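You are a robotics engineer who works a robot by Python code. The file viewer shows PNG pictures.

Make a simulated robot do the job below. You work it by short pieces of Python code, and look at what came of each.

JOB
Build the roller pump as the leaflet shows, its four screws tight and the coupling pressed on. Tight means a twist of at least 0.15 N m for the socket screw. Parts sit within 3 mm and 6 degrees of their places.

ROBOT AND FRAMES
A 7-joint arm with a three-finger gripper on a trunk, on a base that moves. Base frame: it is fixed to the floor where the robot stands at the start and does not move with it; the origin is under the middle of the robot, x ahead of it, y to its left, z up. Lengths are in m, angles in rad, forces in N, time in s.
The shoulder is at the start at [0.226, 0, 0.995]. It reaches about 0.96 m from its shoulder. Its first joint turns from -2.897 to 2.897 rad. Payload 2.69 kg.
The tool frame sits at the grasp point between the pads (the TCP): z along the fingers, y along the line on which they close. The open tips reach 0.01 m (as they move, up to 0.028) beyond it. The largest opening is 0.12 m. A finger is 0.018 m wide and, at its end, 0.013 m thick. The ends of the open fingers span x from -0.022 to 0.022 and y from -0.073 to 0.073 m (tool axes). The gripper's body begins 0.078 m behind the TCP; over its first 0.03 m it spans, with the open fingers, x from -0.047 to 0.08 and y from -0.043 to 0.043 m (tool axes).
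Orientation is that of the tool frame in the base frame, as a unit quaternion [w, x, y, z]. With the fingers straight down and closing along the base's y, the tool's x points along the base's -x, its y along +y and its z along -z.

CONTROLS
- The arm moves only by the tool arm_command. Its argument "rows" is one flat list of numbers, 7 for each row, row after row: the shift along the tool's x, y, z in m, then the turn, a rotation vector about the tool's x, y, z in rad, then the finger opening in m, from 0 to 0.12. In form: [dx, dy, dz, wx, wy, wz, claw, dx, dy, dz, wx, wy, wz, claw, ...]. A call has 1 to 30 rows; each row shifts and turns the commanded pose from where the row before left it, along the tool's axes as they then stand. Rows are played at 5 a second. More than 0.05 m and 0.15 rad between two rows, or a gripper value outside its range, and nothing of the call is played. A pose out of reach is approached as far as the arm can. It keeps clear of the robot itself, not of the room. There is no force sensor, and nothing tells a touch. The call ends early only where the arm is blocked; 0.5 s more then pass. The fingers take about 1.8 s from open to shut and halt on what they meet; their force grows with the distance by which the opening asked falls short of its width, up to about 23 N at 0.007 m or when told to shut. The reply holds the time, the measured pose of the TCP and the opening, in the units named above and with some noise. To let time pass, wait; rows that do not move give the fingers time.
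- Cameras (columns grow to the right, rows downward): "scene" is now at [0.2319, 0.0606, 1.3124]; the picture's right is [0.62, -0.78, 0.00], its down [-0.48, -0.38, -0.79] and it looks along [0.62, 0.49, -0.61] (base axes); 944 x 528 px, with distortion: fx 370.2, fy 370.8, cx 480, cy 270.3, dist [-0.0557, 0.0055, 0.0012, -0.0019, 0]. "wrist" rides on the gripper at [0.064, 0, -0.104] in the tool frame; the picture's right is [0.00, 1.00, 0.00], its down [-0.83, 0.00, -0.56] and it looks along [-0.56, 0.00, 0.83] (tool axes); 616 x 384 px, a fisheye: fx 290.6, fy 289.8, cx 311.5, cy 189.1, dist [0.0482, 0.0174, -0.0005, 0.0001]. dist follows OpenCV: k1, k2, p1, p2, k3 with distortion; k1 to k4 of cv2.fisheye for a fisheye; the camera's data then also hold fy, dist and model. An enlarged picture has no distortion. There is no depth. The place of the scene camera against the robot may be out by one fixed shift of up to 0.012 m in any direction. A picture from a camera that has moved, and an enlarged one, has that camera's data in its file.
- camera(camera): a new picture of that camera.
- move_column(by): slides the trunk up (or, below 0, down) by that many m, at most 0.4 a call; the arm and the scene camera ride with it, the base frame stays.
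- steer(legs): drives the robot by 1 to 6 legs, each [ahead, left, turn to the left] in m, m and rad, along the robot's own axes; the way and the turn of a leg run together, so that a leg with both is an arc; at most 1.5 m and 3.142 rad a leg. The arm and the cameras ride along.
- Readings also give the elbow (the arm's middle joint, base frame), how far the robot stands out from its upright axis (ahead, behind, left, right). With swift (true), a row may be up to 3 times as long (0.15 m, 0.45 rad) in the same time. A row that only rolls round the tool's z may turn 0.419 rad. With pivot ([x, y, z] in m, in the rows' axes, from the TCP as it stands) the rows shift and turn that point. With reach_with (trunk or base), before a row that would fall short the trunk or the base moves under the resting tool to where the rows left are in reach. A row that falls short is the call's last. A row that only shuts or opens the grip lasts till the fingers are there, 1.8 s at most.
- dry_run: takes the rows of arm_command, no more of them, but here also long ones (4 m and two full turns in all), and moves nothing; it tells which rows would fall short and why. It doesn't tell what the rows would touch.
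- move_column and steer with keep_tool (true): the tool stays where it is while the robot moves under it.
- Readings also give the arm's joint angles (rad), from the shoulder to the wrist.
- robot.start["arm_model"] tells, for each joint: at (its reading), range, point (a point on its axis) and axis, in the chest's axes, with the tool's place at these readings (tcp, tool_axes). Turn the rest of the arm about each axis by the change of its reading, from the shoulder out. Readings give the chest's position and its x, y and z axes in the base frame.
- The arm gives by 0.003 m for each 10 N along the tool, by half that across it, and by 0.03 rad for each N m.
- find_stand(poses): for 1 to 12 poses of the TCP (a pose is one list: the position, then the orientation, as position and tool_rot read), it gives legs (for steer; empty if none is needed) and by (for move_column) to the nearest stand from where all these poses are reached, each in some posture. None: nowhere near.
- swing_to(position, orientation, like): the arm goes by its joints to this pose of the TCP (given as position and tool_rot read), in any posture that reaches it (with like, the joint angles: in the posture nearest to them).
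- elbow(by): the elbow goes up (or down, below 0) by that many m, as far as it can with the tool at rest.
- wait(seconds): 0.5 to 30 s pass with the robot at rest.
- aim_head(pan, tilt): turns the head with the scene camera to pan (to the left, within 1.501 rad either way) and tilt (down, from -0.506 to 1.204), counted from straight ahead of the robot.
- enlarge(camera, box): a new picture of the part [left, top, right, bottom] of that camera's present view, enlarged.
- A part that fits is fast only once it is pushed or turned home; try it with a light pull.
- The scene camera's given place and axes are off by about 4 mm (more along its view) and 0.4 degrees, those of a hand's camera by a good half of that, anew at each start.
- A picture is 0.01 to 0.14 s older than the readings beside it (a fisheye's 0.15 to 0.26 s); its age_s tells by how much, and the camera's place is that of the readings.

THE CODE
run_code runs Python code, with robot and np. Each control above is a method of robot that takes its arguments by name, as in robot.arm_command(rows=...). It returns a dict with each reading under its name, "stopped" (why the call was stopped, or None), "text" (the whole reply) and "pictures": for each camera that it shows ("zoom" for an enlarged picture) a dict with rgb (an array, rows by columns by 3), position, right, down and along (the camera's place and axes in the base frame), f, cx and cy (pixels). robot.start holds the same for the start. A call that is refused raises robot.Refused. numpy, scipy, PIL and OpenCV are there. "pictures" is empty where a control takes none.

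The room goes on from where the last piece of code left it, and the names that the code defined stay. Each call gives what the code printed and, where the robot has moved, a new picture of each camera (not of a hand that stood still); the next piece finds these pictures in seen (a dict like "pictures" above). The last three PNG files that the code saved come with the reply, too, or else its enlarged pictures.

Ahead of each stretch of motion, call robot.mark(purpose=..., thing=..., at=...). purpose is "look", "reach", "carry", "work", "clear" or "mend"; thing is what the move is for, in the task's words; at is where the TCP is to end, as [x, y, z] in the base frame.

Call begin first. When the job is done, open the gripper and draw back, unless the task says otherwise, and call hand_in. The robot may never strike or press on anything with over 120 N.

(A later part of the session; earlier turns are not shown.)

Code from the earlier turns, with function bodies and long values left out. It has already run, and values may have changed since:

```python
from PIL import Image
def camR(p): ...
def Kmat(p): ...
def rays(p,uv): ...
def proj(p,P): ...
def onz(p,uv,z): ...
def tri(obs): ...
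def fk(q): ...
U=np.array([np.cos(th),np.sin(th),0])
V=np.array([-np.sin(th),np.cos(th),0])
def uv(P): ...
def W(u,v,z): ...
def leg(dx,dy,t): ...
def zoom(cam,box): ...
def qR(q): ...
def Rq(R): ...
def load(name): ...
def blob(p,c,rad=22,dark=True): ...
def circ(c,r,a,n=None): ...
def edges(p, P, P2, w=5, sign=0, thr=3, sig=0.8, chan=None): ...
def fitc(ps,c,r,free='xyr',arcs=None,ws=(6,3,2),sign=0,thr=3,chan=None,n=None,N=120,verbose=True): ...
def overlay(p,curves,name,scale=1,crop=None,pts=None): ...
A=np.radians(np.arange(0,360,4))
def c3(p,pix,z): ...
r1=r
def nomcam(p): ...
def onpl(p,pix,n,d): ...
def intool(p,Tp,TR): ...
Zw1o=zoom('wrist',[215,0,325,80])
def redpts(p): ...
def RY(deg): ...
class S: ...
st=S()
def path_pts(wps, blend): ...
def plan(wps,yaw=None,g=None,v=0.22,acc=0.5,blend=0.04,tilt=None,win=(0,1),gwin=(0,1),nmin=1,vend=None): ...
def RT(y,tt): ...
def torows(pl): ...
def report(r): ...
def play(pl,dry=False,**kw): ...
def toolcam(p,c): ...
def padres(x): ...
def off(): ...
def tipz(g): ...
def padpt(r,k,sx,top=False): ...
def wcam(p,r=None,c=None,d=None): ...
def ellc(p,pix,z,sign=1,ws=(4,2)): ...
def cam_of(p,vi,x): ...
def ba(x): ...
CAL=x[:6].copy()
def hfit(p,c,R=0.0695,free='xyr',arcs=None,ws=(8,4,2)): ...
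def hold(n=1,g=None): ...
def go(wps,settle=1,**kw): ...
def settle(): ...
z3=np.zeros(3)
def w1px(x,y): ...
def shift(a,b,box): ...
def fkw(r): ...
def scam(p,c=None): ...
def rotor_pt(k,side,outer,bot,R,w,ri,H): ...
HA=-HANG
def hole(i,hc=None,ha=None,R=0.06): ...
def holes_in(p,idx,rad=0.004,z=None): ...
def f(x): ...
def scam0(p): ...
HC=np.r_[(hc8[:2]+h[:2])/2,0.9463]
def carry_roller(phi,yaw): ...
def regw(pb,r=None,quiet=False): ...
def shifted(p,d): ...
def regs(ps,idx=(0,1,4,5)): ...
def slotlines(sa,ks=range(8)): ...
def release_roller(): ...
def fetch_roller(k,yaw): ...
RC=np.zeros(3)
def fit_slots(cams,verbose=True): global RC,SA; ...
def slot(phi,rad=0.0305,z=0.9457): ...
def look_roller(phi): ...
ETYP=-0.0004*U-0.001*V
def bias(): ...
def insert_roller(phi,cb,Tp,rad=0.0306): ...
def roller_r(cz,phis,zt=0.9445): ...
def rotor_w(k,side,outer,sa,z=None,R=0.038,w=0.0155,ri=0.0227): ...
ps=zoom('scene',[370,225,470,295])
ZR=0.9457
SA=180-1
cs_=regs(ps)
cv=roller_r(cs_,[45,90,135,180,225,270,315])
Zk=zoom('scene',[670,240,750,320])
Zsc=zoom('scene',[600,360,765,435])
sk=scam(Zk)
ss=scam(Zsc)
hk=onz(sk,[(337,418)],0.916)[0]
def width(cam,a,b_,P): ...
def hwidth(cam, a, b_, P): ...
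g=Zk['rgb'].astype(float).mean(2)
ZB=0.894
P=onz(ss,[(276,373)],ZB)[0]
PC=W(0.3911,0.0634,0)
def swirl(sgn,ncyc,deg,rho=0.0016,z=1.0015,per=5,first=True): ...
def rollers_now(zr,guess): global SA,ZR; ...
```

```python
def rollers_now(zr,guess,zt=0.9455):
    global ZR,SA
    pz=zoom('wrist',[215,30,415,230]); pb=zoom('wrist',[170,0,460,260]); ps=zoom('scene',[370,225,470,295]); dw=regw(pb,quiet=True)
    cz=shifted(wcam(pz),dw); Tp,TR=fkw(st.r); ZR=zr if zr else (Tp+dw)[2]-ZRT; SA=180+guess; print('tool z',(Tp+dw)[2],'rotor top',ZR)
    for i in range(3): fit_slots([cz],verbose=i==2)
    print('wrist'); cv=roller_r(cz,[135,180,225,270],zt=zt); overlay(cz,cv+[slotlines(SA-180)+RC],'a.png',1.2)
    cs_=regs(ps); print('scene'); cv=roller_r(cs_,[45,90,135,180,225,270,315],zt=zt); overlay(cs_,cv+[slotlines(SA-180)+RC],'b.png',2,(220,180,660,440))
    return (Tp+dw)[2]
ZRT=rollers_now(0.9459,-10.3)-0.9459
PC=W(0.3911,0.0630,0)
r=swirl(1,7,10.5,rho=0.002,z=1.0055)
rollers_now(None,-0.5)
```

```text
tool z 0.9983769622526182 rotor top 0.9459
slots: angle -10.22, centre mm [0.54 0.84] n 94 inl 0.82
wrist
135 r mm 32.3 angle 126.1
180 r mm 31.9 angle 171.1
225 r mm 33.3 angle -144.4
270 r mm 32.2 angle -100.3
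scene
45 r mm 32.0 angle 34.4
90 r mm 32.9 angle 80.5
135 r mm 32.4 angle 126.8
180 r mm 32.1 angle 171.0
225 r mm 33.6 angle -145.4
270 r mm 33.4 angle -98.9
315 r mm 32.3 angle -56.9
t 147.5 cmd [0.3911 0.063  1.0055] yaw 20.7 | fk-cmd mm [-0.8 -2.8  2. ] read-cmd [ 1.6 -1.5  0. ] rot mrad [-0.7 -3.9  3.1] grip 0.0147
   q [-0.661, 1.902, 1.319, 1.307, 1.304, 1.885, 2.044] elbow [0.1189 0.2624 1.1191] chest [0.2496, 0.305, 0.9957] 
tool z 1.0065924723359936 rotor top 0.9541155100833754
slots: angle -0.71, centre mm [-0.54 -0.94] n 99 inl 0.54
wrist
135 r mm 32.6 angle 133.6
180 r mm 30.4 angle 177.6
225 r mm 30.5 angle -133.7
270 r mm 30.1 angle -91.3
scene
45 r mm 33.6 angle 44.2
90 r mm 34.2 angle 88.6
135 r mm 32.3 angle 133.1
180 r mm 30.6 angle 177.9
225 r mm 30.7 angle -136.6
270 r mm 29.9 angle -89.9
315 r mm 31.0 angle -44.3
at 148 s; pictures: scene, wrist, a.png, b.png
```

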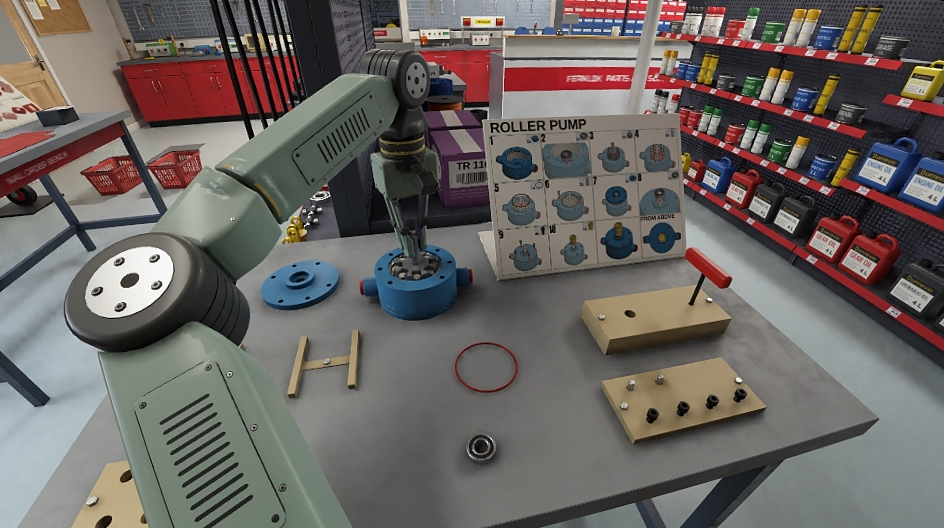

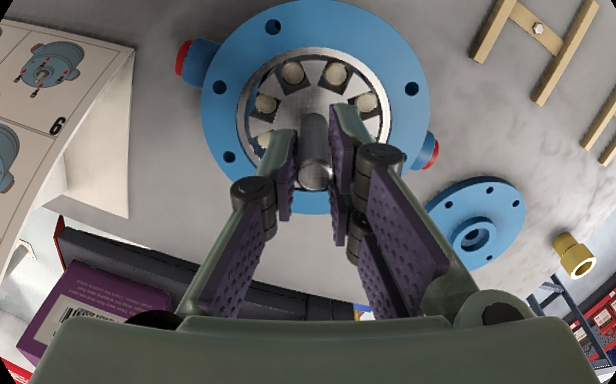

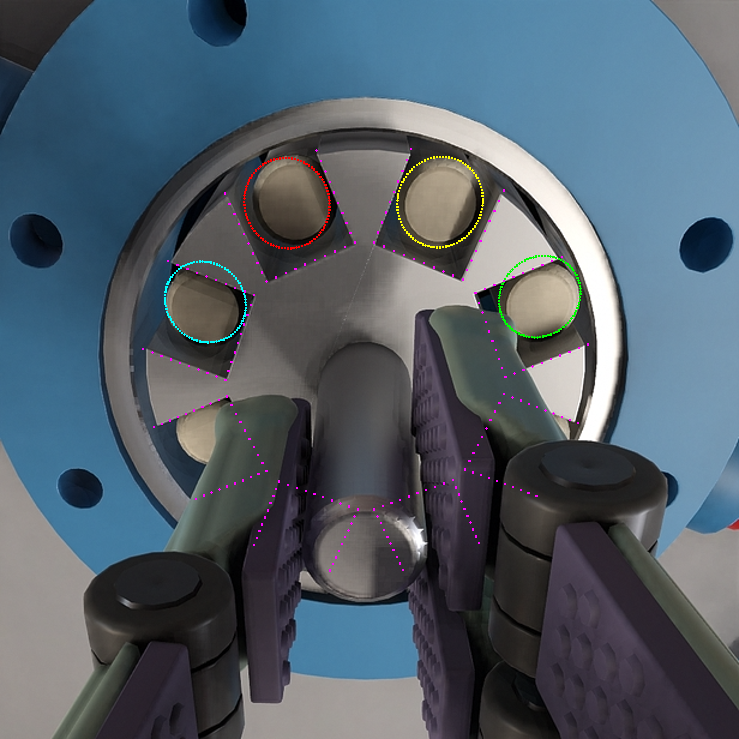

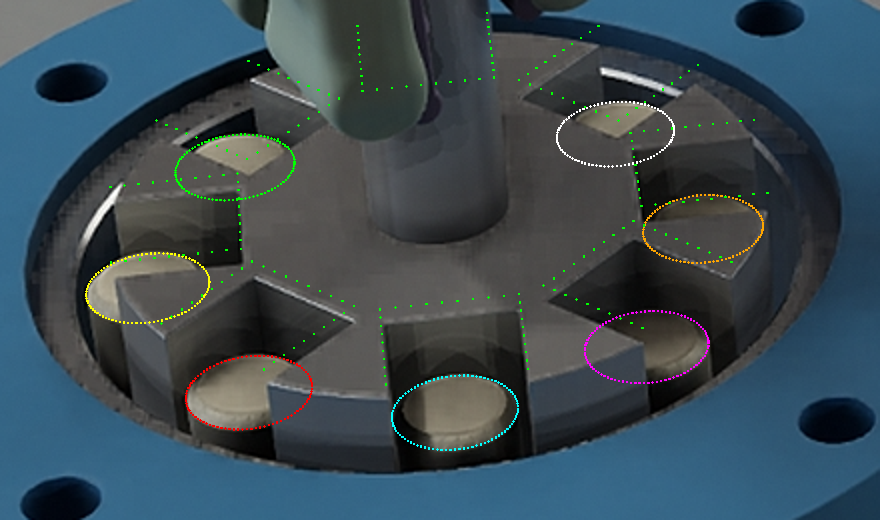

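```python
PC=W(0.3913,0.0638,0)
y0=st.yaw; pl=[]; n=30; z=1.0035
for i in range(1,n+1):
    a=-2*np.pi*i/5; rr=0.002*(0.6 if i==1 else 1)
    pl.append((PC+[0,0,z]+rr*(np.cos(a)*U+np.sin(a)*V),y0-1.5-5.2*i/n,z3,0.004))
r=play(pl)
y1=st.yaw
r=play([(PC+[0,0,1.002],y1+1.5,z3,0.004),(PC+[0,0,0.999],y1+3.5,z3,0.004),(PC+[0,0,0.996],y1+3.5,z3,0.004)]+[(PC+[0,0,0.9955],y1+3.5,z3,0.004)]*3)
rollers_now(0.9457,-3.5)
```

```text
t 153.9 cmd [0.3933 0.0638 1.0035] yaw 14.0 | fk-cmd mm [-1.9 -2.7  1.6] read-cmd [-0.   0.1 -0.6] rot mrad [2.  4.3 4.4] grip 0.0147
   q [-0.654, 1.894, 1.318, 1.297, 1.312, 1.895, 2.164] elbow [0.1168 0.2597 1.1169] chest [0.2495, 0.3051, 0.9957] 
t 155.2 cmd [0.3913 0.0638 0.9955] yaw 17.5 | fk-cmd mm [-0.4 -2.4  6.9] read-cmd [-0.3 -0.8  5.9] rot mrad [ 1.7 -9.5 -1.5] grip 0.0147
   q [-0.667, 1.892, 1.318, 1.321, 1.316, 1.878, 2.101] elbow [0.1155 0.2667 1.1176] chest [0.2487, 0.3045, 0.996] 
tool z 1.0024481042479254 rotor top 0.9457
slots: angle -4.21, centre mm [0.07 0.42] n 94 inl 0.91
wrist
135 r mm 31.1 angle 129.5
180 r mm 30.7 angle 174.6
225 r mm 31.4 angle -140.2
270 r mm 30.7 angle -95.5
scene
45 r mm 31.3 angle 40.0
90 r mm 32.4 angle 85.3
135 r mm 31.2 angle 130.0
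180 r mm 30.9 angle 174.9
225 r mm 31.6 angle -140.4
270 r mm 30.6 angle -95.9
315 r mm 30.8 angle -50.9
at 155 s; pictures: scene, wrist, a.png, b.png
```

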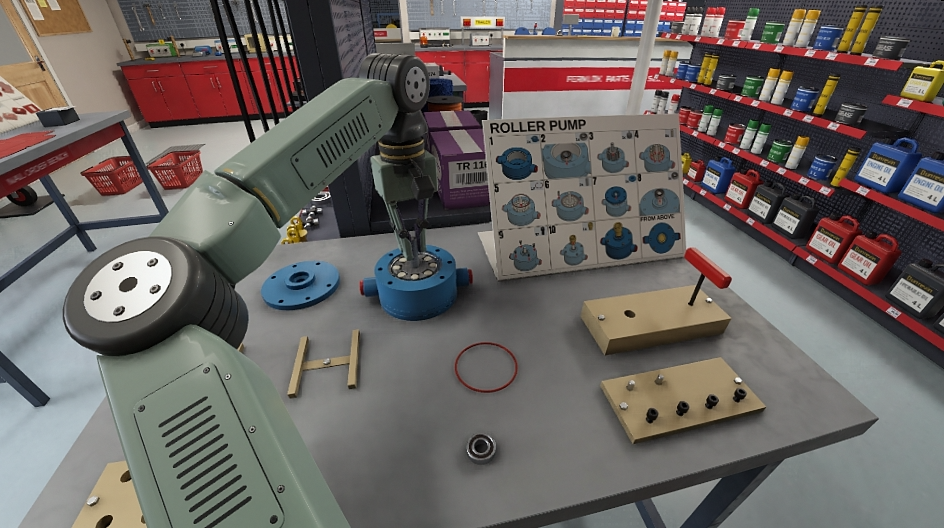

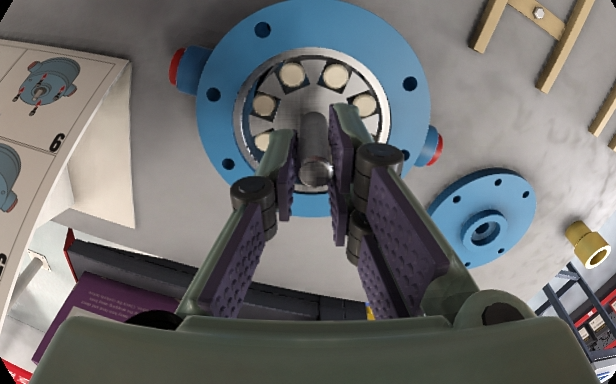

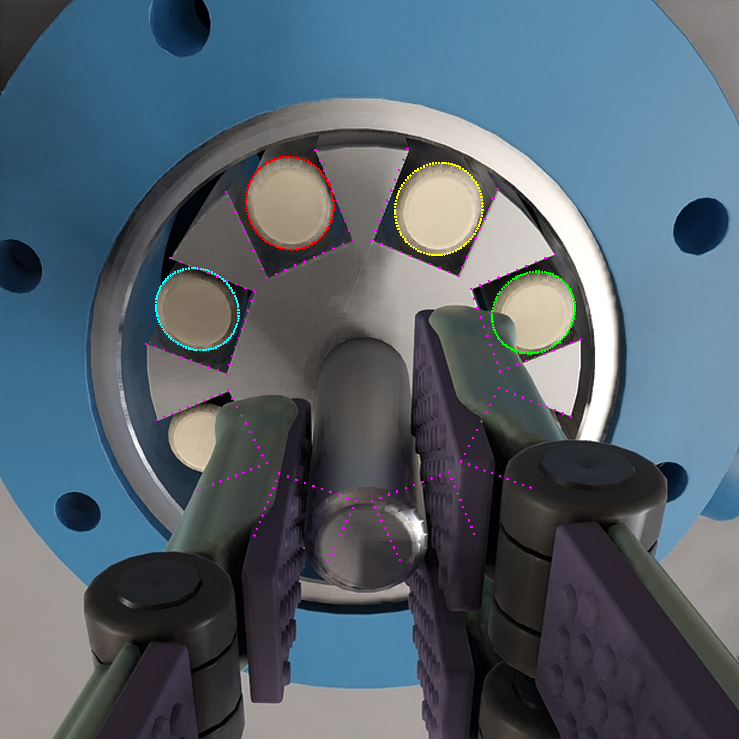

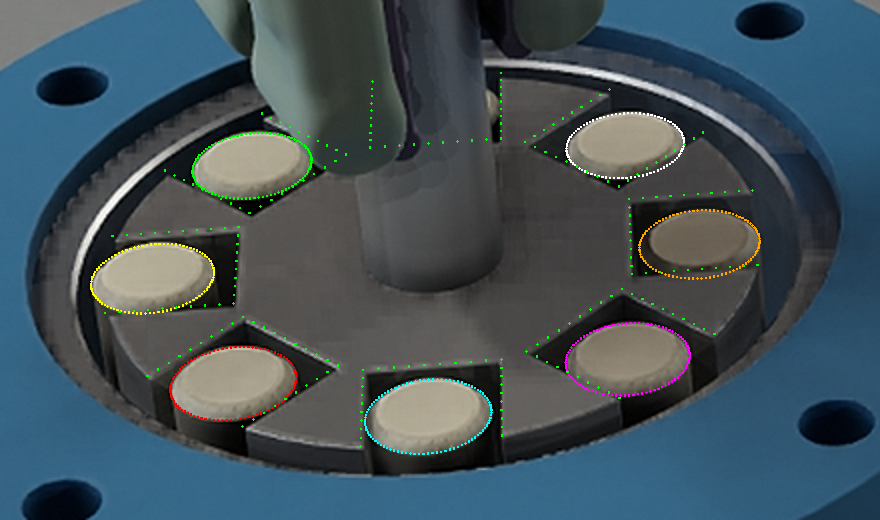

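```python
robot.mark(purpose='clear',thing='rotor',at=[st.p[0],st.p[1],1.045])
p1=st.p+[0,0,0.005]
r=play([(p1,st.yaw,z3,0.004),(p1,st.yaw,z3,0.028),(p1,st.yaw,z3,0.028)])
OC=W(0.2015,-0.0235,0.882)
tg=np.r_[OC[:2],0.880+0.017+0.02]
robot.mark(purpose='reach',thing='O-ring',at=np.r_[OC[:2],0.90].tolist())
r=go([np.r_[st.p[:2],1.06],W(0.27,0.01,1.03),tg+[0,0,0.04],tg],yaw=0,g=0.104,blend=[0.02,0.06,0.03],win=(0.25,0.8),gwin=(0.1,0.8),v=0.2,acc=0.4,settle=3); ro=r
Zo=zoom('wrist',[170,20,460,260]); ZoL=zoom('wrist',[130,125,230,225]); ZoR=zoom('wrist',[410,105,510,205]); Zos=zoom('scene',[400,300,580,410]); Zoh=zoom('scene',[370,225,470,295])
Image.fromarray(Zo['rgb']).save('a.png'); Image.fromarray(Zos['rgb']).save('b.png'); Image.fromarray(Zoh['rgb']).save('c.png')
```

```text
t 156.8 cmd [0.3913 0.0638 1.0005] yaw 17.5 | fk-cmd mm [-1.3 -1.1  1.1] read-cmd [ 0.8 -0.6 -0.5] rot mrad [ 3.3 -1.5 -1. ] grip 0.0282
   q [-0.667, 1.892, 1.321, 1.318, 1.312, 1.883, 2.103] elbow [0.1177 0.2634 1.1172] chest [0.2487, 0.3046, 0.9959] 
t 159.6 cmd [ 0.2015 -0.0235  0.917 ] yaw 0.0 | fk-cmd mm [-0.9 -2.8 -0.5] read-cmd [ 1.  -1.5 -2.9] rot mrad [ 0.6 -3.1  2.5] grip 0.1043
   q [-0.813, 1.792, 1.255, 2.103, 1.22, 1.721, 1.785] elbow [0.0898 0.3129 1.0851] chest [0.2498, 0.3044, 0.9957]
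at 160 s; pictures: scene, wrist, a.png, b.png, c.png
```

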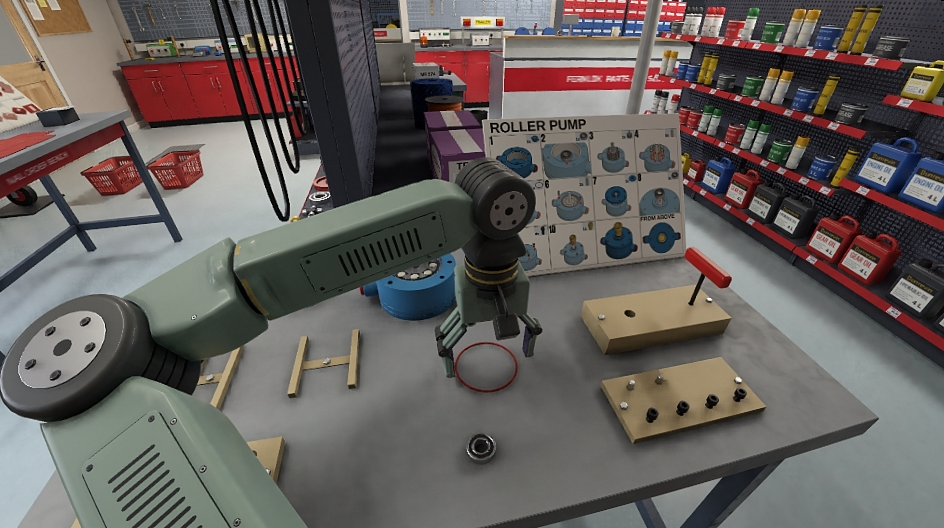

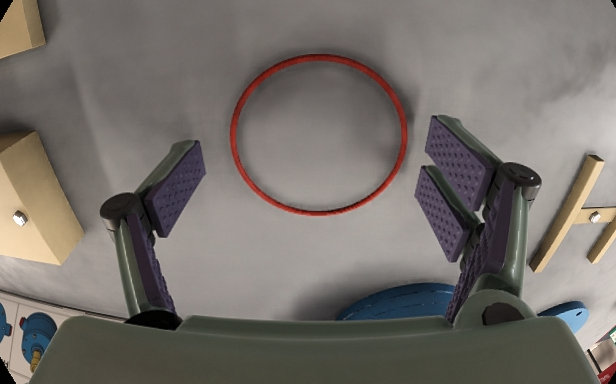

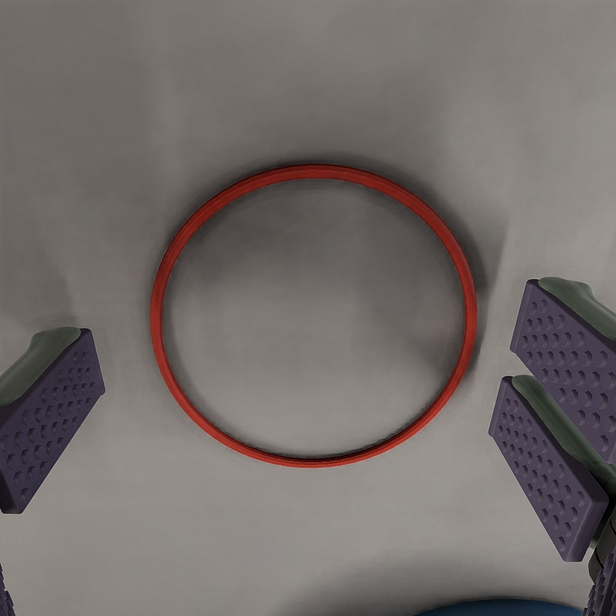

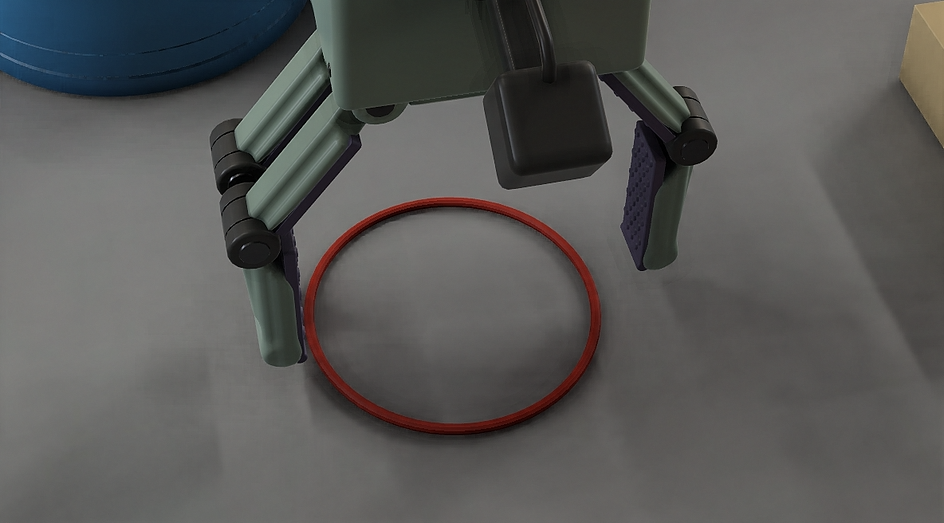

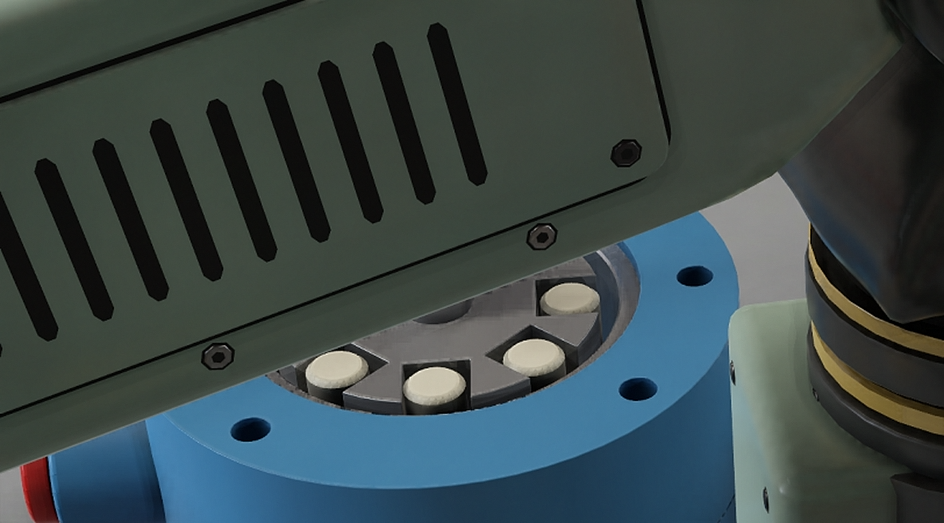

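```python
bo=wcam(Zo); Tp,TR=fkw(ro); RCH=[1,-0.5,-0.5]
def ringfit(cam,c,free='xyr',arcs=None,R=(0.0467,0.0433),ws=(10,4,2)):
    a,ra=fitc(cam,c,R[0],free=free,chan=RCH,sign=-1,ws=ws,arcs=arcs); b_,rb=fitc(cam,a,R[1],free=free,chan=RCH,sign=1,ws=(4,2),arcs=arcs); return (a+b_)/2,ra,rb
print(ringfit(bo,OC)); print(ringfit(wcam(Zw1o,r1),OC))
print(ringfit(scam(Zos),OC))
for z in (0.880,0.884): c,ra,rb=ringfit(bo,np.r_[OC[:2],z]); 
tcam=toolcam(Zo,CAL); g=ro['grip_width']
print(onpl(tcam,[(90,328),(105,392)],[0,1,0],-(g/2+0.0006)),onpl(tcam,[(528,279),(510,349),(503,375),(489,433)],[0,1,0],g/2+0.0006))
print(uv(Tp))
```

```text
uvz [ 0.2032 -0.0232  0.882 ] r 0.04697 n 120 med 0.13 inl 1.00
uvz [ 0.2029 -0.0232  0.882 ] r 0.04363 n 107 med 0.12 inl 0.96
(array([0.7338, 0.356 , 0.882 ]), np.float64(0.04697483199585857), np.float64(0.043628419615657756))
uvz [ 0.2015 -0.0237  0.882 ] r 0.04653 n 97 med 0.07 inl 1.00
uvz [ 0.2016 -0.0237  0.882 ] r 0.04340 n 102 med 0.14 inl 0.98
(array([0.7325, 0.3551, 0.882 ]), np.float64(0.046531798587675754), np.float64(0.04339802303330549))
uvz [ 0.204  -0.0243  0.882 ] r 0.04662 n 113 med 0.33 inl 0.99
uvz [ 0.2039 -0.0242  0.882 ] r 0.04319 n 108 med 0.37 inl 0.95
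(array([0.735 , 0.3554, 0.882 ]), np.float64(0.04661574345299015), np.float64(0.04319375950957237))
uvz [ 0.2041 -0.0231  0.88  ] r 0.04766 n 120 med 0.13 inl 1.00
uvz [ 0.2038 -0.0232  0.88  ] r 0.04426 n 106 med 0.12 inl 0.97
uvz [ 0.2022 -0.0232  0.884 ] r 0.04629 n 120 med 0.13 inl 1.00
uvz [ 0.2019 -0.0233  0.884 ] r 0.04299 n 107 med 0.12 inl 0.96
[[ 0.0097 -0.0528  0.016 ]
 [-0.0086 -0.0527  0.0159]] [[ 0.0227  0.0528  0.0159]
 [ 0.0046  0.0528  0.016 ]
 [-0.003   0.0528  0.0162]
 [-0.0213  0.0528  0.0157]]
[ 0.2006 -0.0263  0.9165]
at 160 s; pictures: none, as the robot has not moved
```

```python
OC=W(0.2026,-0.0232,0.8829)
d=OC-Tp; d[2]=0; t=st.p+d+bias()
r=go([np.r_[t[:2],0.910],np.r_[t[:2],0.9008]],g=0.0995,v=0.04,blend=0.004,settle=3)
Zo2=zoom('wrist',[170,20,460,270]); Zos2=zoom('scene',[430,320,550,400]); Tp,TR=fkw(r)
c,ra,rb=ringfit(wcam(Zo2),OC,free='xyz',R=(0.04665,0.04335)); print('ring in tool',TR.T@(c-Tp))
```

```text
t 160.9 cmd [ 0.2033 -0.0213  0.9008] yaw 0.0 | fk-cmd mm [-1.  -2.6  0.5] read-cmd [ 0.4 -0.7 -0.6] rot mrad [ 2.7 -2.  -0.1] grip 0.0996
   q [-0.819, 1.773, 1.285, 2.117, 1.25, 1.705, 1.791] elbow [0.0927 0.3181 1.0744] chest [0.2498, 0.3045, 0.9957] 
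uvz [ 0.2021 -0.0231  0.8827] r 0.04665 n 119 med 0.14 inl 0.97
uvz [ 0.2018 -0.0232  0.8825] r 0.04335 n 104 med 0.13 inl 1.00
ring in tool [0.0003 0.0007 0.0187]
at 161 s; pictures: scene, wrist, 293_zoom.png, 294_zoom.png
```

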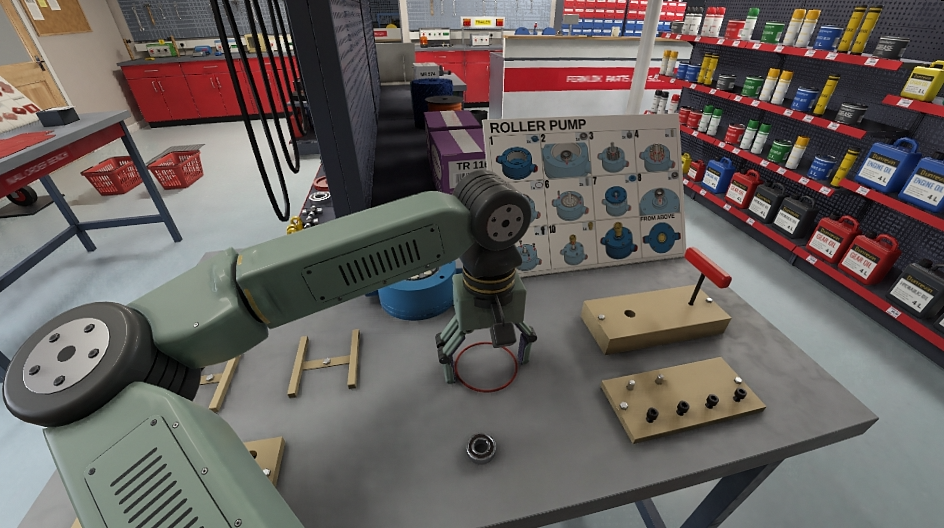

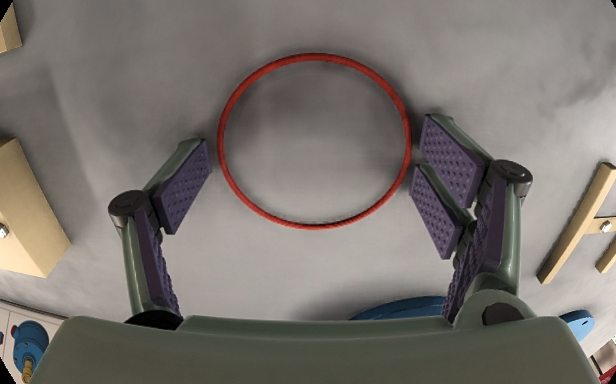

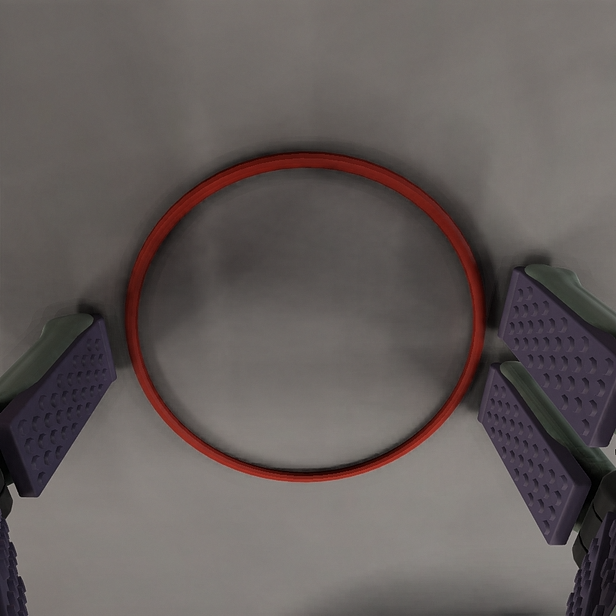

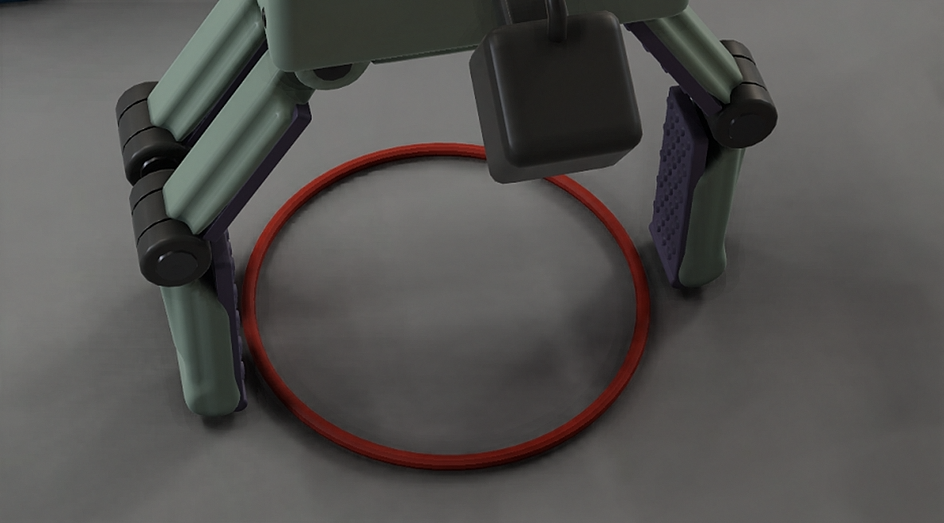

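```python
p1=st.p-[0,0,0.0013]
r=play([(p1,0,z3,0.0995)]+[(p1,0,z3,0.0903)]*4)
Zo3=zoom('wrist',[170,20,460,270]); Zos3=zoom('scene',[430,320,550,400]); Tp,TR=fkw(r)
c,ra,rb=ringfit(wcam(Zo3),OC,free='xyz',R=(0.04665,0.04335),arcs=[(-60,60),(120,240)]); print('ring in tool',TR.T@(c-Tp))
```

```text
t 162.2 cmd [ 0.2033 -0.0213  0.8995] yaw 0.0 | fk-cmd mm [-0.7 -2.2  2. ] read-cmd [0.3 0.2 0.6] rot mrad [ 2.4  1.2 -0.5] grip 0.0929
   q [-0.819, 1.772, 1.285, 2.114, 1.248, 1.707, 1.794] elbow [0.0934 0.3157 1.076 ] chest [0.2494, 0.3044, 0.9958] 
uvz [ 0.2023 -0.0233  0.8823] r 0.04665 n 80 med 0.19 inl 1.00
uvz [ 0.2021 -0.0234  0.882 ] r 0.04335 n 67 med 0.17 inl 0.97
ring in tool [0.0003 0.0001 0.0193]
at 162 s; pictures: scene, wrist, 297_zoom.png, 298_zoom.png
```

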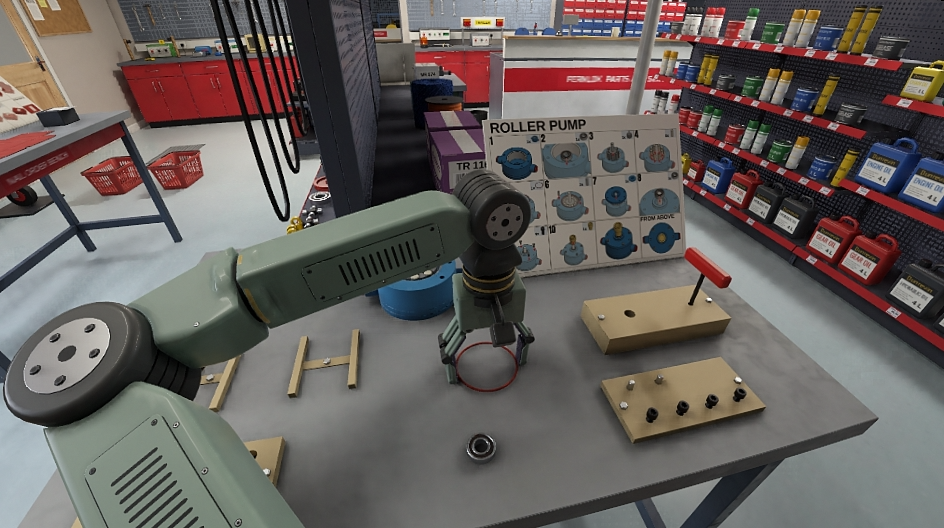

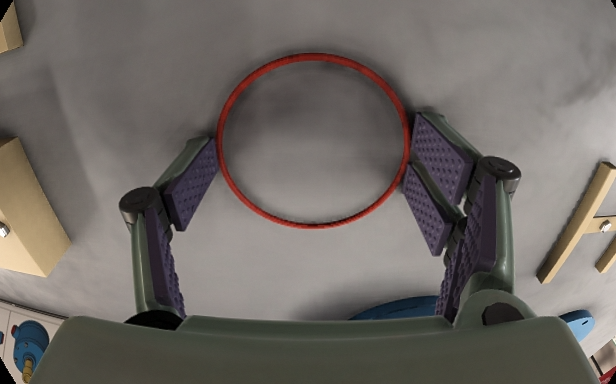

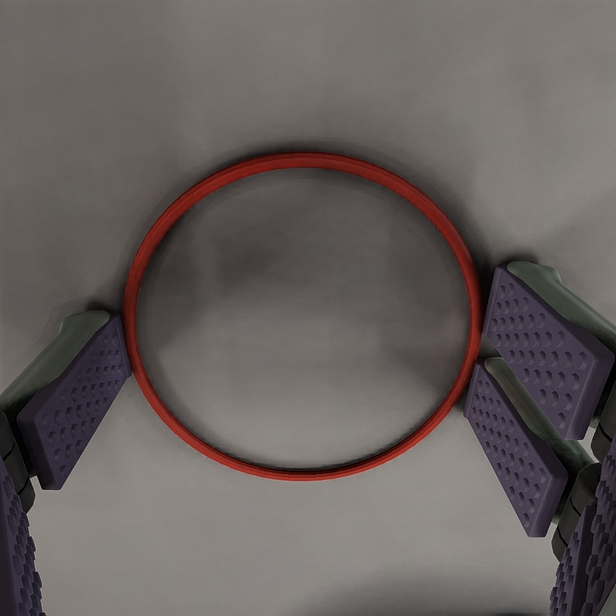

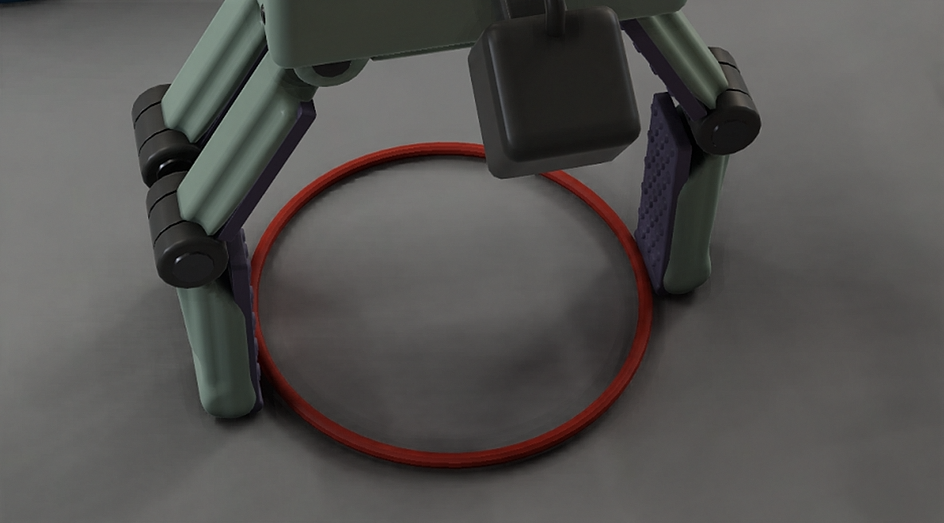

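```python
GCn=HC+0.003*(np.cos(np.radians(HA))*U+np.sin(np.radians(HA))*V)
robot.mark(purpose='carry',thing='O-ring',at=[GCn[0],GCn[1],0.967])
r=go([st.p+[0,0,0.016]],v=0.05,acc=0.2,settle=2)
Zo4=zoom('wrist',[170,20,460,270]); Zos4=zoom('scene',[430,310,550,400]); Tp,TR=fkw(r)
c,ra,rb=ringfit(wcam(Zo4),Tp+TR@[0,0,0.0193],free='xyz',R=(0.04665,0.04335),arcs=[(-60,60),(120,240)]); print('ring in tool',TR.T@(c-Tp))
```

```text
t 163.3 cmd [ 0.2033 -0.0213  0.9155] yaw 0.0 | fk-cmd mm [ 0.4 -1.6  0.6] read-cmd [ 0.3 -1.7 -1.4] rot mrad [ 0.8 -1.4  1.9] grip 0.0929
   q [-0.819, 1.789, 1.257, 2.096, 1.223, 1.724, 1.799] elbow [0.0899 0.3147 1.084 ] chest [0.2498, 0.3044, 0.9957] 
uvz [ 0.2034 -0.0228  0.8971] r 0.04665 n 80 med 0.19 inl 1.00
uvz [ 0.2032 -0.0228  0.8967] r 0.04335 n 73 med 0.15 inl 1.00
ring in tool [0.0004 0.0001 0.0192]
at 163 s; pictures: scene, wrist, 301_zoom.png, 302_zoom.png
```

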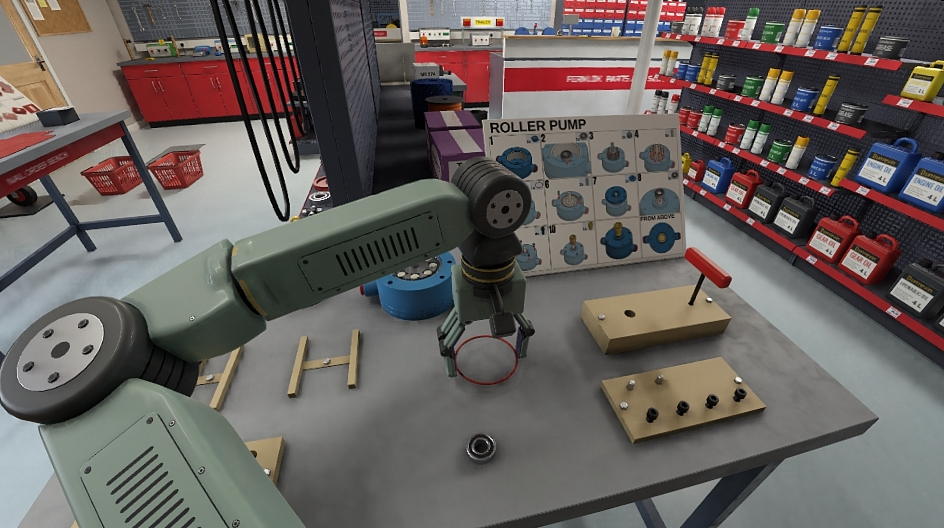

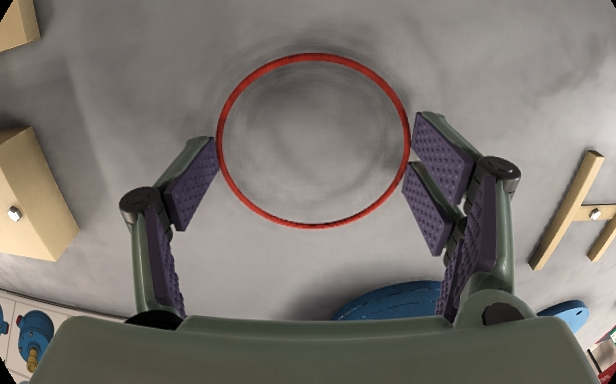

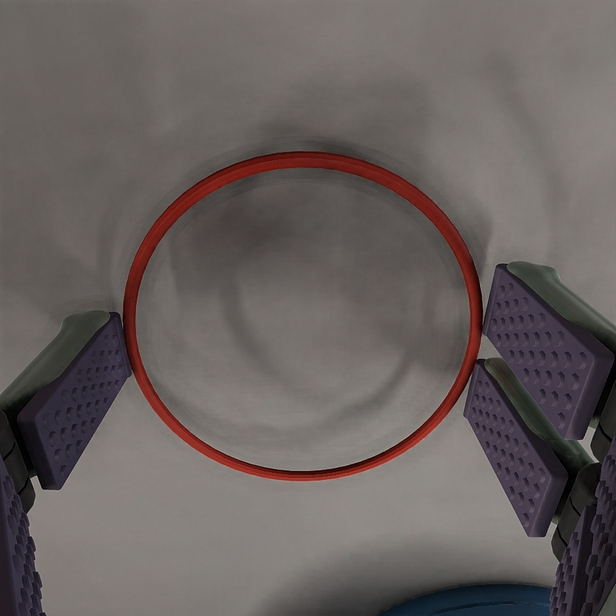

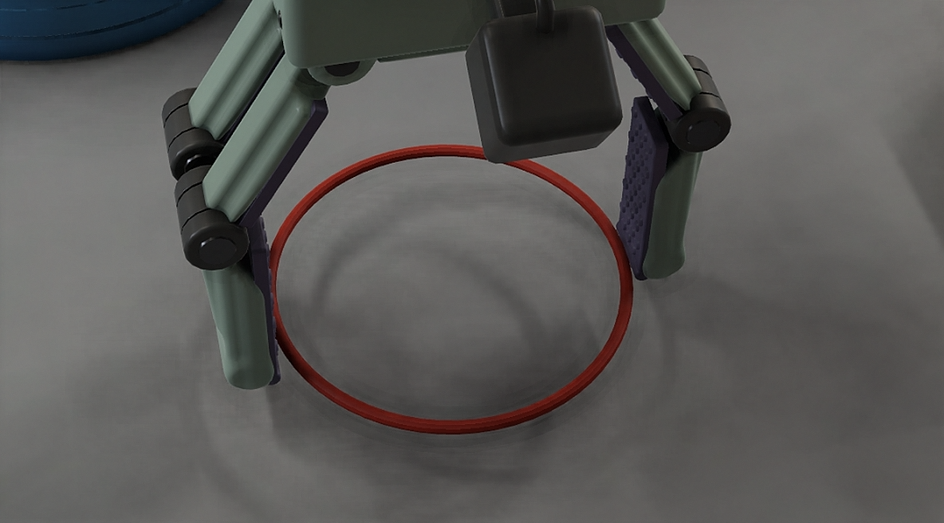

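```python
hov=np.r_[GCn[:2],0.974]-ETYP
r=go([np.r_[st.p[:2],1.0]+0.02*U,W(0.32,0.03,1.05),np.r_[hov[:2],1.05],hov],blend=[0.05,0.04,0.02],v=0.18,acc=0.35,settle=3)
pb=zoom('wrist',[170,10,460,280]); Zos5=zoom('scene',[355,215,485,305])
dw=regw(pb); cb_=shifted(wcam(pb),dw); Tp,TR=fkw(r); Tp=Tp+dw
c,ra,rb=ringfit(cb_,Tp+TR@[0,0,0.0193],free='xyz',R=(0.04665,0.04335),arcs=[(-60,60),(120,240)],ws=(6,4,2)); print('ring in tool',TR.T@(c-Tp))
gc,gr=fitc(cb_,GCn,0.0472,free='xyr',arcs=[(120,240)],chan=[1,0,-1],sign=-1,ws=(5,3,2))
print('groove nominal',uv(GCn),'ring',uv(c))
overlay(cb_,[circ(GCn,0.0472,A)],'a.png',1.4)
```

```text
t 166.6 cmd [0.3935 0.0632 0.974 ] yaw 0.0 | fk-cmd mm [-0.5 -1.5 -0.7] read-cmd [-0.3 -1.4 -1.3] rot mrad [ 0.5 -1.6  0.3] grip 0.0929
   q [-0.681, 1.866, 1.361, 1.358, 1.319, 1.829, 2.398] elbow [0.116  0.2707 1.1075] chest [0.2494, 0.3053, 0.9962] 
uvz [0.3901 0.0616 0.9448] r 0.07000 n 91 med 0.13 inl 1.00
uvz [0.3928 0.0626 0.9559] r 0.04665 n 80 med 0.20 inl 0.99
uvz [0.3926 0.0626 0.9553] r 0.04335 n 74 med 0.24 inl 0.97
ring in tool [0.0003 0.0001 0.0193]
uvz [0.3932 0.0623 0.9463] r 0.04723 n 33 med 0.18 inl 0.79
groove nominal [0.3931 0.0622 0.9463] ring [0.3927 0.0626 0.9556]
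at 167 s; pictures: scene, wrist, a.png
```

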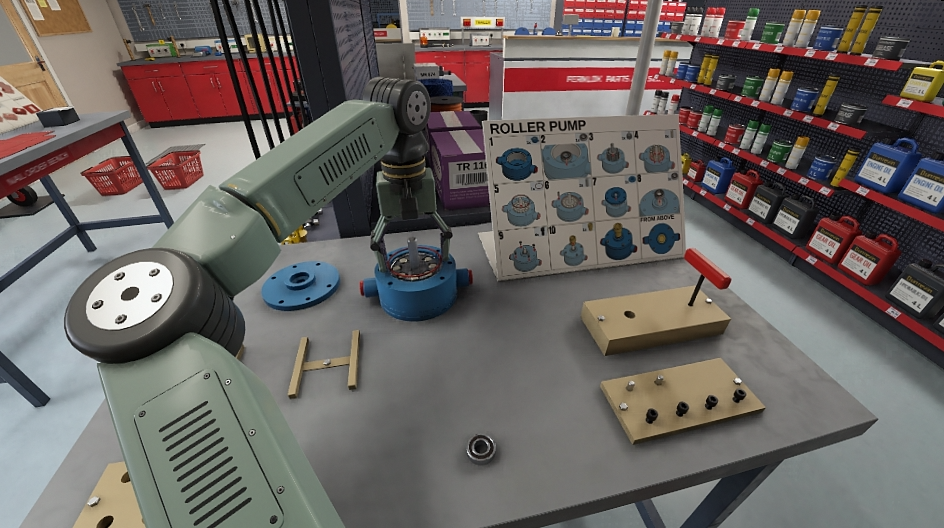

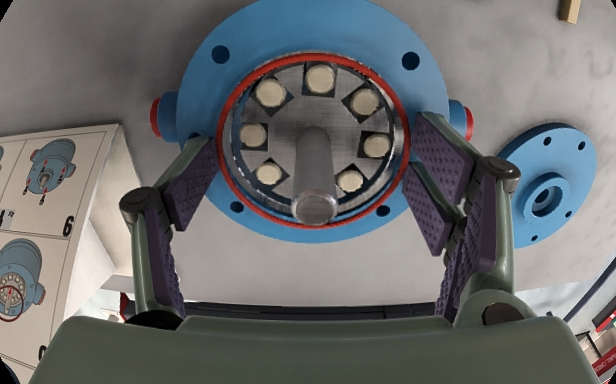

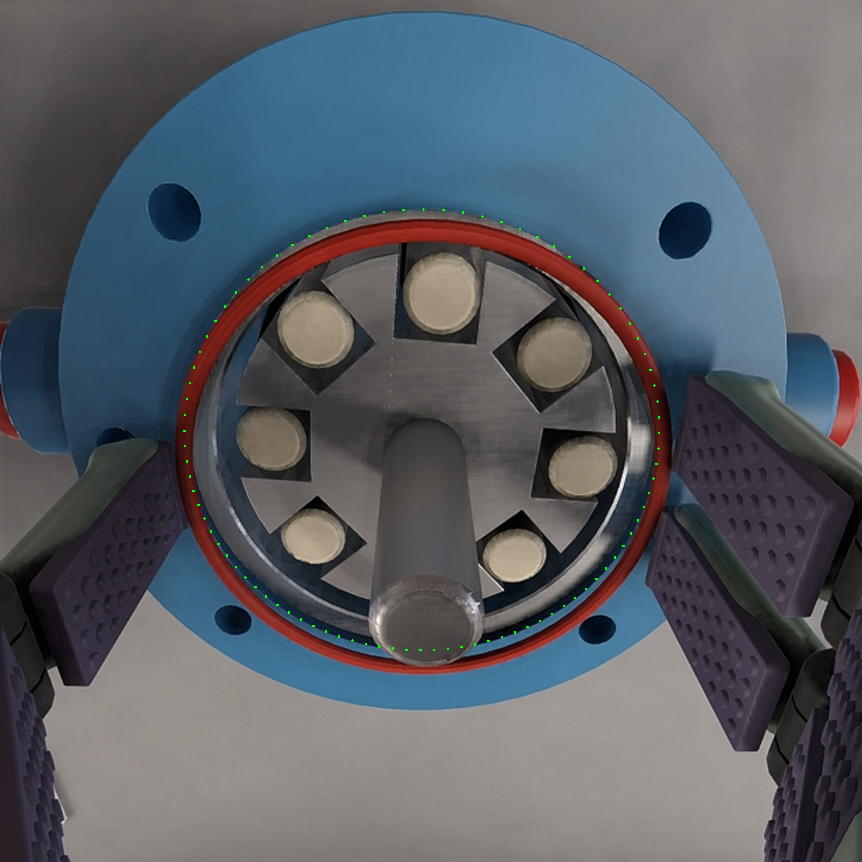

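```python
t=st.p+np.r_[(GCn-c)[:2],0]+bias()
r=go([t-[0,0,0.002],t-[0,0,0.0075]],v=0.02,blend=0.001,settle=3)
pb=zoom('wrist',[160,10,470,290]); dw=regw(pb); cb_=shifted(wcam(pb),dw); Tp,TR=fkw(r); Tp=Tp+dw
c,ra,rb=ringfit(cb_,Tp+TR@[0,0,0.0193],free='xyz',R=(0.04665,0.04335),arcs=[(-60,60),(120,240)],ws=(6,4,2)); e=uv(c)-uv(GCn); print(e)
if np.hypot(e[0],e[1])<0.001:
    robot.mark(purpose='clear',thing='O-ring',at=[st.p[0],st.p[1],1.03])
    r=play(hold(4,0.1)); 
    pb=zoom('wrist',[160,10,470,290]); Zos6=zoom('scene',[370,225,470,295]); dw=regw(pb); cb_=shifted(wcam(pb),dw)
    c,ra,rb=ringfit(cb_,GCn-[0,0,0.001],free='xyz',R=(0.04665,0.04335),arcs=[(-60,60),(120,240)],ws=(6,4,2))
```

```text
t 167.9 cmd [0.3939 0.0627 0.9665] yaw 0.0 | fk-cmd mm [-0.4 -2.1  0.1] read-cmd [-1.  -1.6  0.5] rot mrad [ 0.2 -2.1  0.1] grip 0.0929
   q [-0.682, 1.857, 1.367, 1.368, 1.325, 1.819, 2.393] elbow [0.1136 0.2715 1.1032] chest [0.2494, 0.3053, 0.9962] 
uvz [0.3903 0.0619 0.9451] r 0.07000 n 90 med 0.14 inl 1.00
uvz [0.393  0.0611 0.9489] r 0.04665 n 70 med 0.18 inl 0.99
uvz [0.3928 0.0611 0.9486] r 0.04335 n 63 med 0.15 inl 0.95
[-0.0002 -0.0012  0.0024]
at 168 s; pictures: scene, wrist, 309_zoom.png
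```

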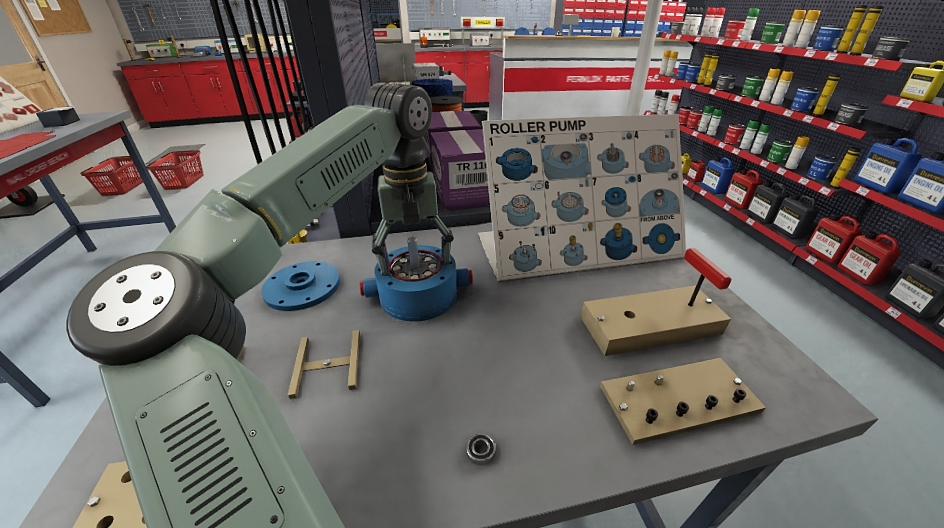

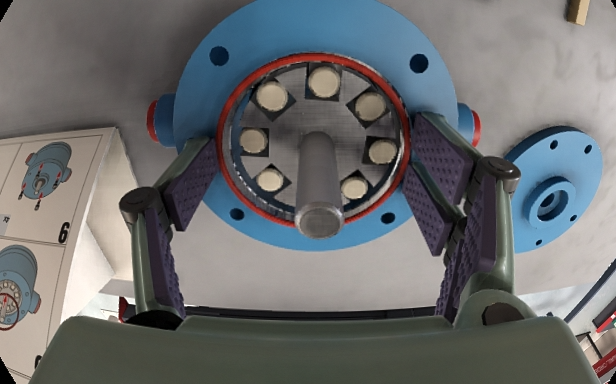

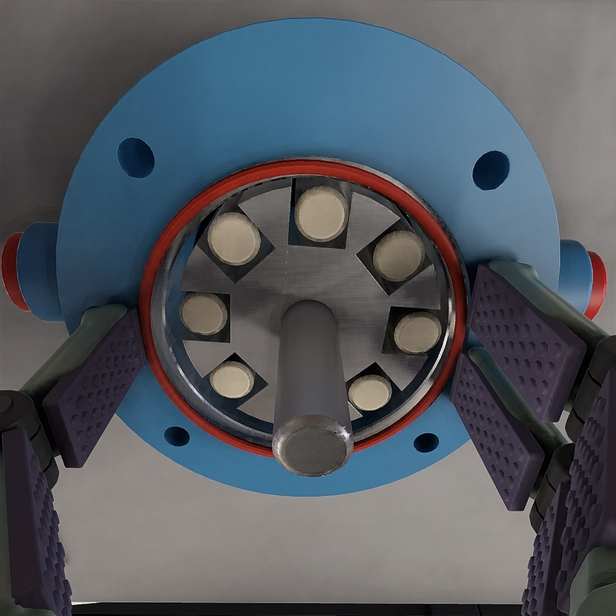

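```python
p1=st.p+0.001*V+0.0001*U
r=play([(p1,0,z3,st.g)]*4)
pb=zoom('wrist',[160,10,470,290]); dw=regw(pb); cb_=shifted(wcam(pb),dw); Tp,TR=fkw(r); Tp=Tp+dw
c,ra,rb=ringfit(cb_,Tp+TR@[0,0,0.0193],free='xyz',R=(0.04665,0.04335),arcs=[(-60,60),(120,240)],ws=(6,4,2)); e=uv(c)-uv(GCn); print(e)
if np.hypot(e[0],e[1])<0.0009:
    robot.mark(purpose='clear',thing='O-ring',at=[st.p[0],st.p[1],1.03])
    r=play(hold(4,0.1)); 
    pb=zoom('wrist',[160,10,470,290]); Zos6=zoom('scene',[370,225,470,295]); dw=regw(pb); cb_=shifted(wcam(pb),dw)
    c,ra,rb=ringfit(cb_,GCn-[0,0,0.001],free='xyz',R=(0.04665,0.04335),arcs=[(-60,60),(120,240)],ws=(6,4,2))
```

```text
t 168.8 cmd [0.394  0.0637 0.9665] yaw 0.0 | fk-cmd mm [-0.5 -2.   0.1] read-cmd [ 1.1 -1.6  0.8] rot mrad [ 0.2 -2.1  0.1] grip 0.0929
   q [-0.684, 1.857, 1.367, 1.368, 1.325, 1.819, 2.395] elbow [0.1159 0.2699 1.1031] chest [0.2494, 0.3053, 0.9962] 
uvz [0.3901 0.0617 0.9451] r 0.07000 n 90 med 0.13 inl 0.99
uvz [0.3933 0.0624 0.9488] r 0.04665 n 70 med 0.27 inl 0.96
uvz [0.3931 0.0624 0.9485] r 0.04335 n 62 med 0.13 inl 1.00
[0.0001 0.0002 0.0023]
t 170.0 cmd [0.394  0.0637 0.9665] yaw 0.0 | fk-cmd mm [-0.5 -2.   0.1] read-cmd [ 1.1 -1.6  0.8] rot mrad [ 0.2 -2.1  0.1] grip 0.0996
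   q [-0.684, 1.857, 1.367, 1.368, 1.325, 1.819, 2.395] elbow [0.1159 0.2699 1.1031] chest [0.2494, 0.3053, 0.9962] 
uvz [0.3901 0.0617 0.9451] r 0.07000 n 92 med 0.15 inl 1.00
uvz [0.3932 0.0625 0.9453] r 0.04665 n 63 med 0.23 inl 0.73
uvz [0.393  0.0624 0.945 ] r 0.04335 n 61 med 0.09 inl 0.95
at 170 s; pictures: scene, wrist, 312_zoom.png, 314_zoom.png, 315_zoom.png
```

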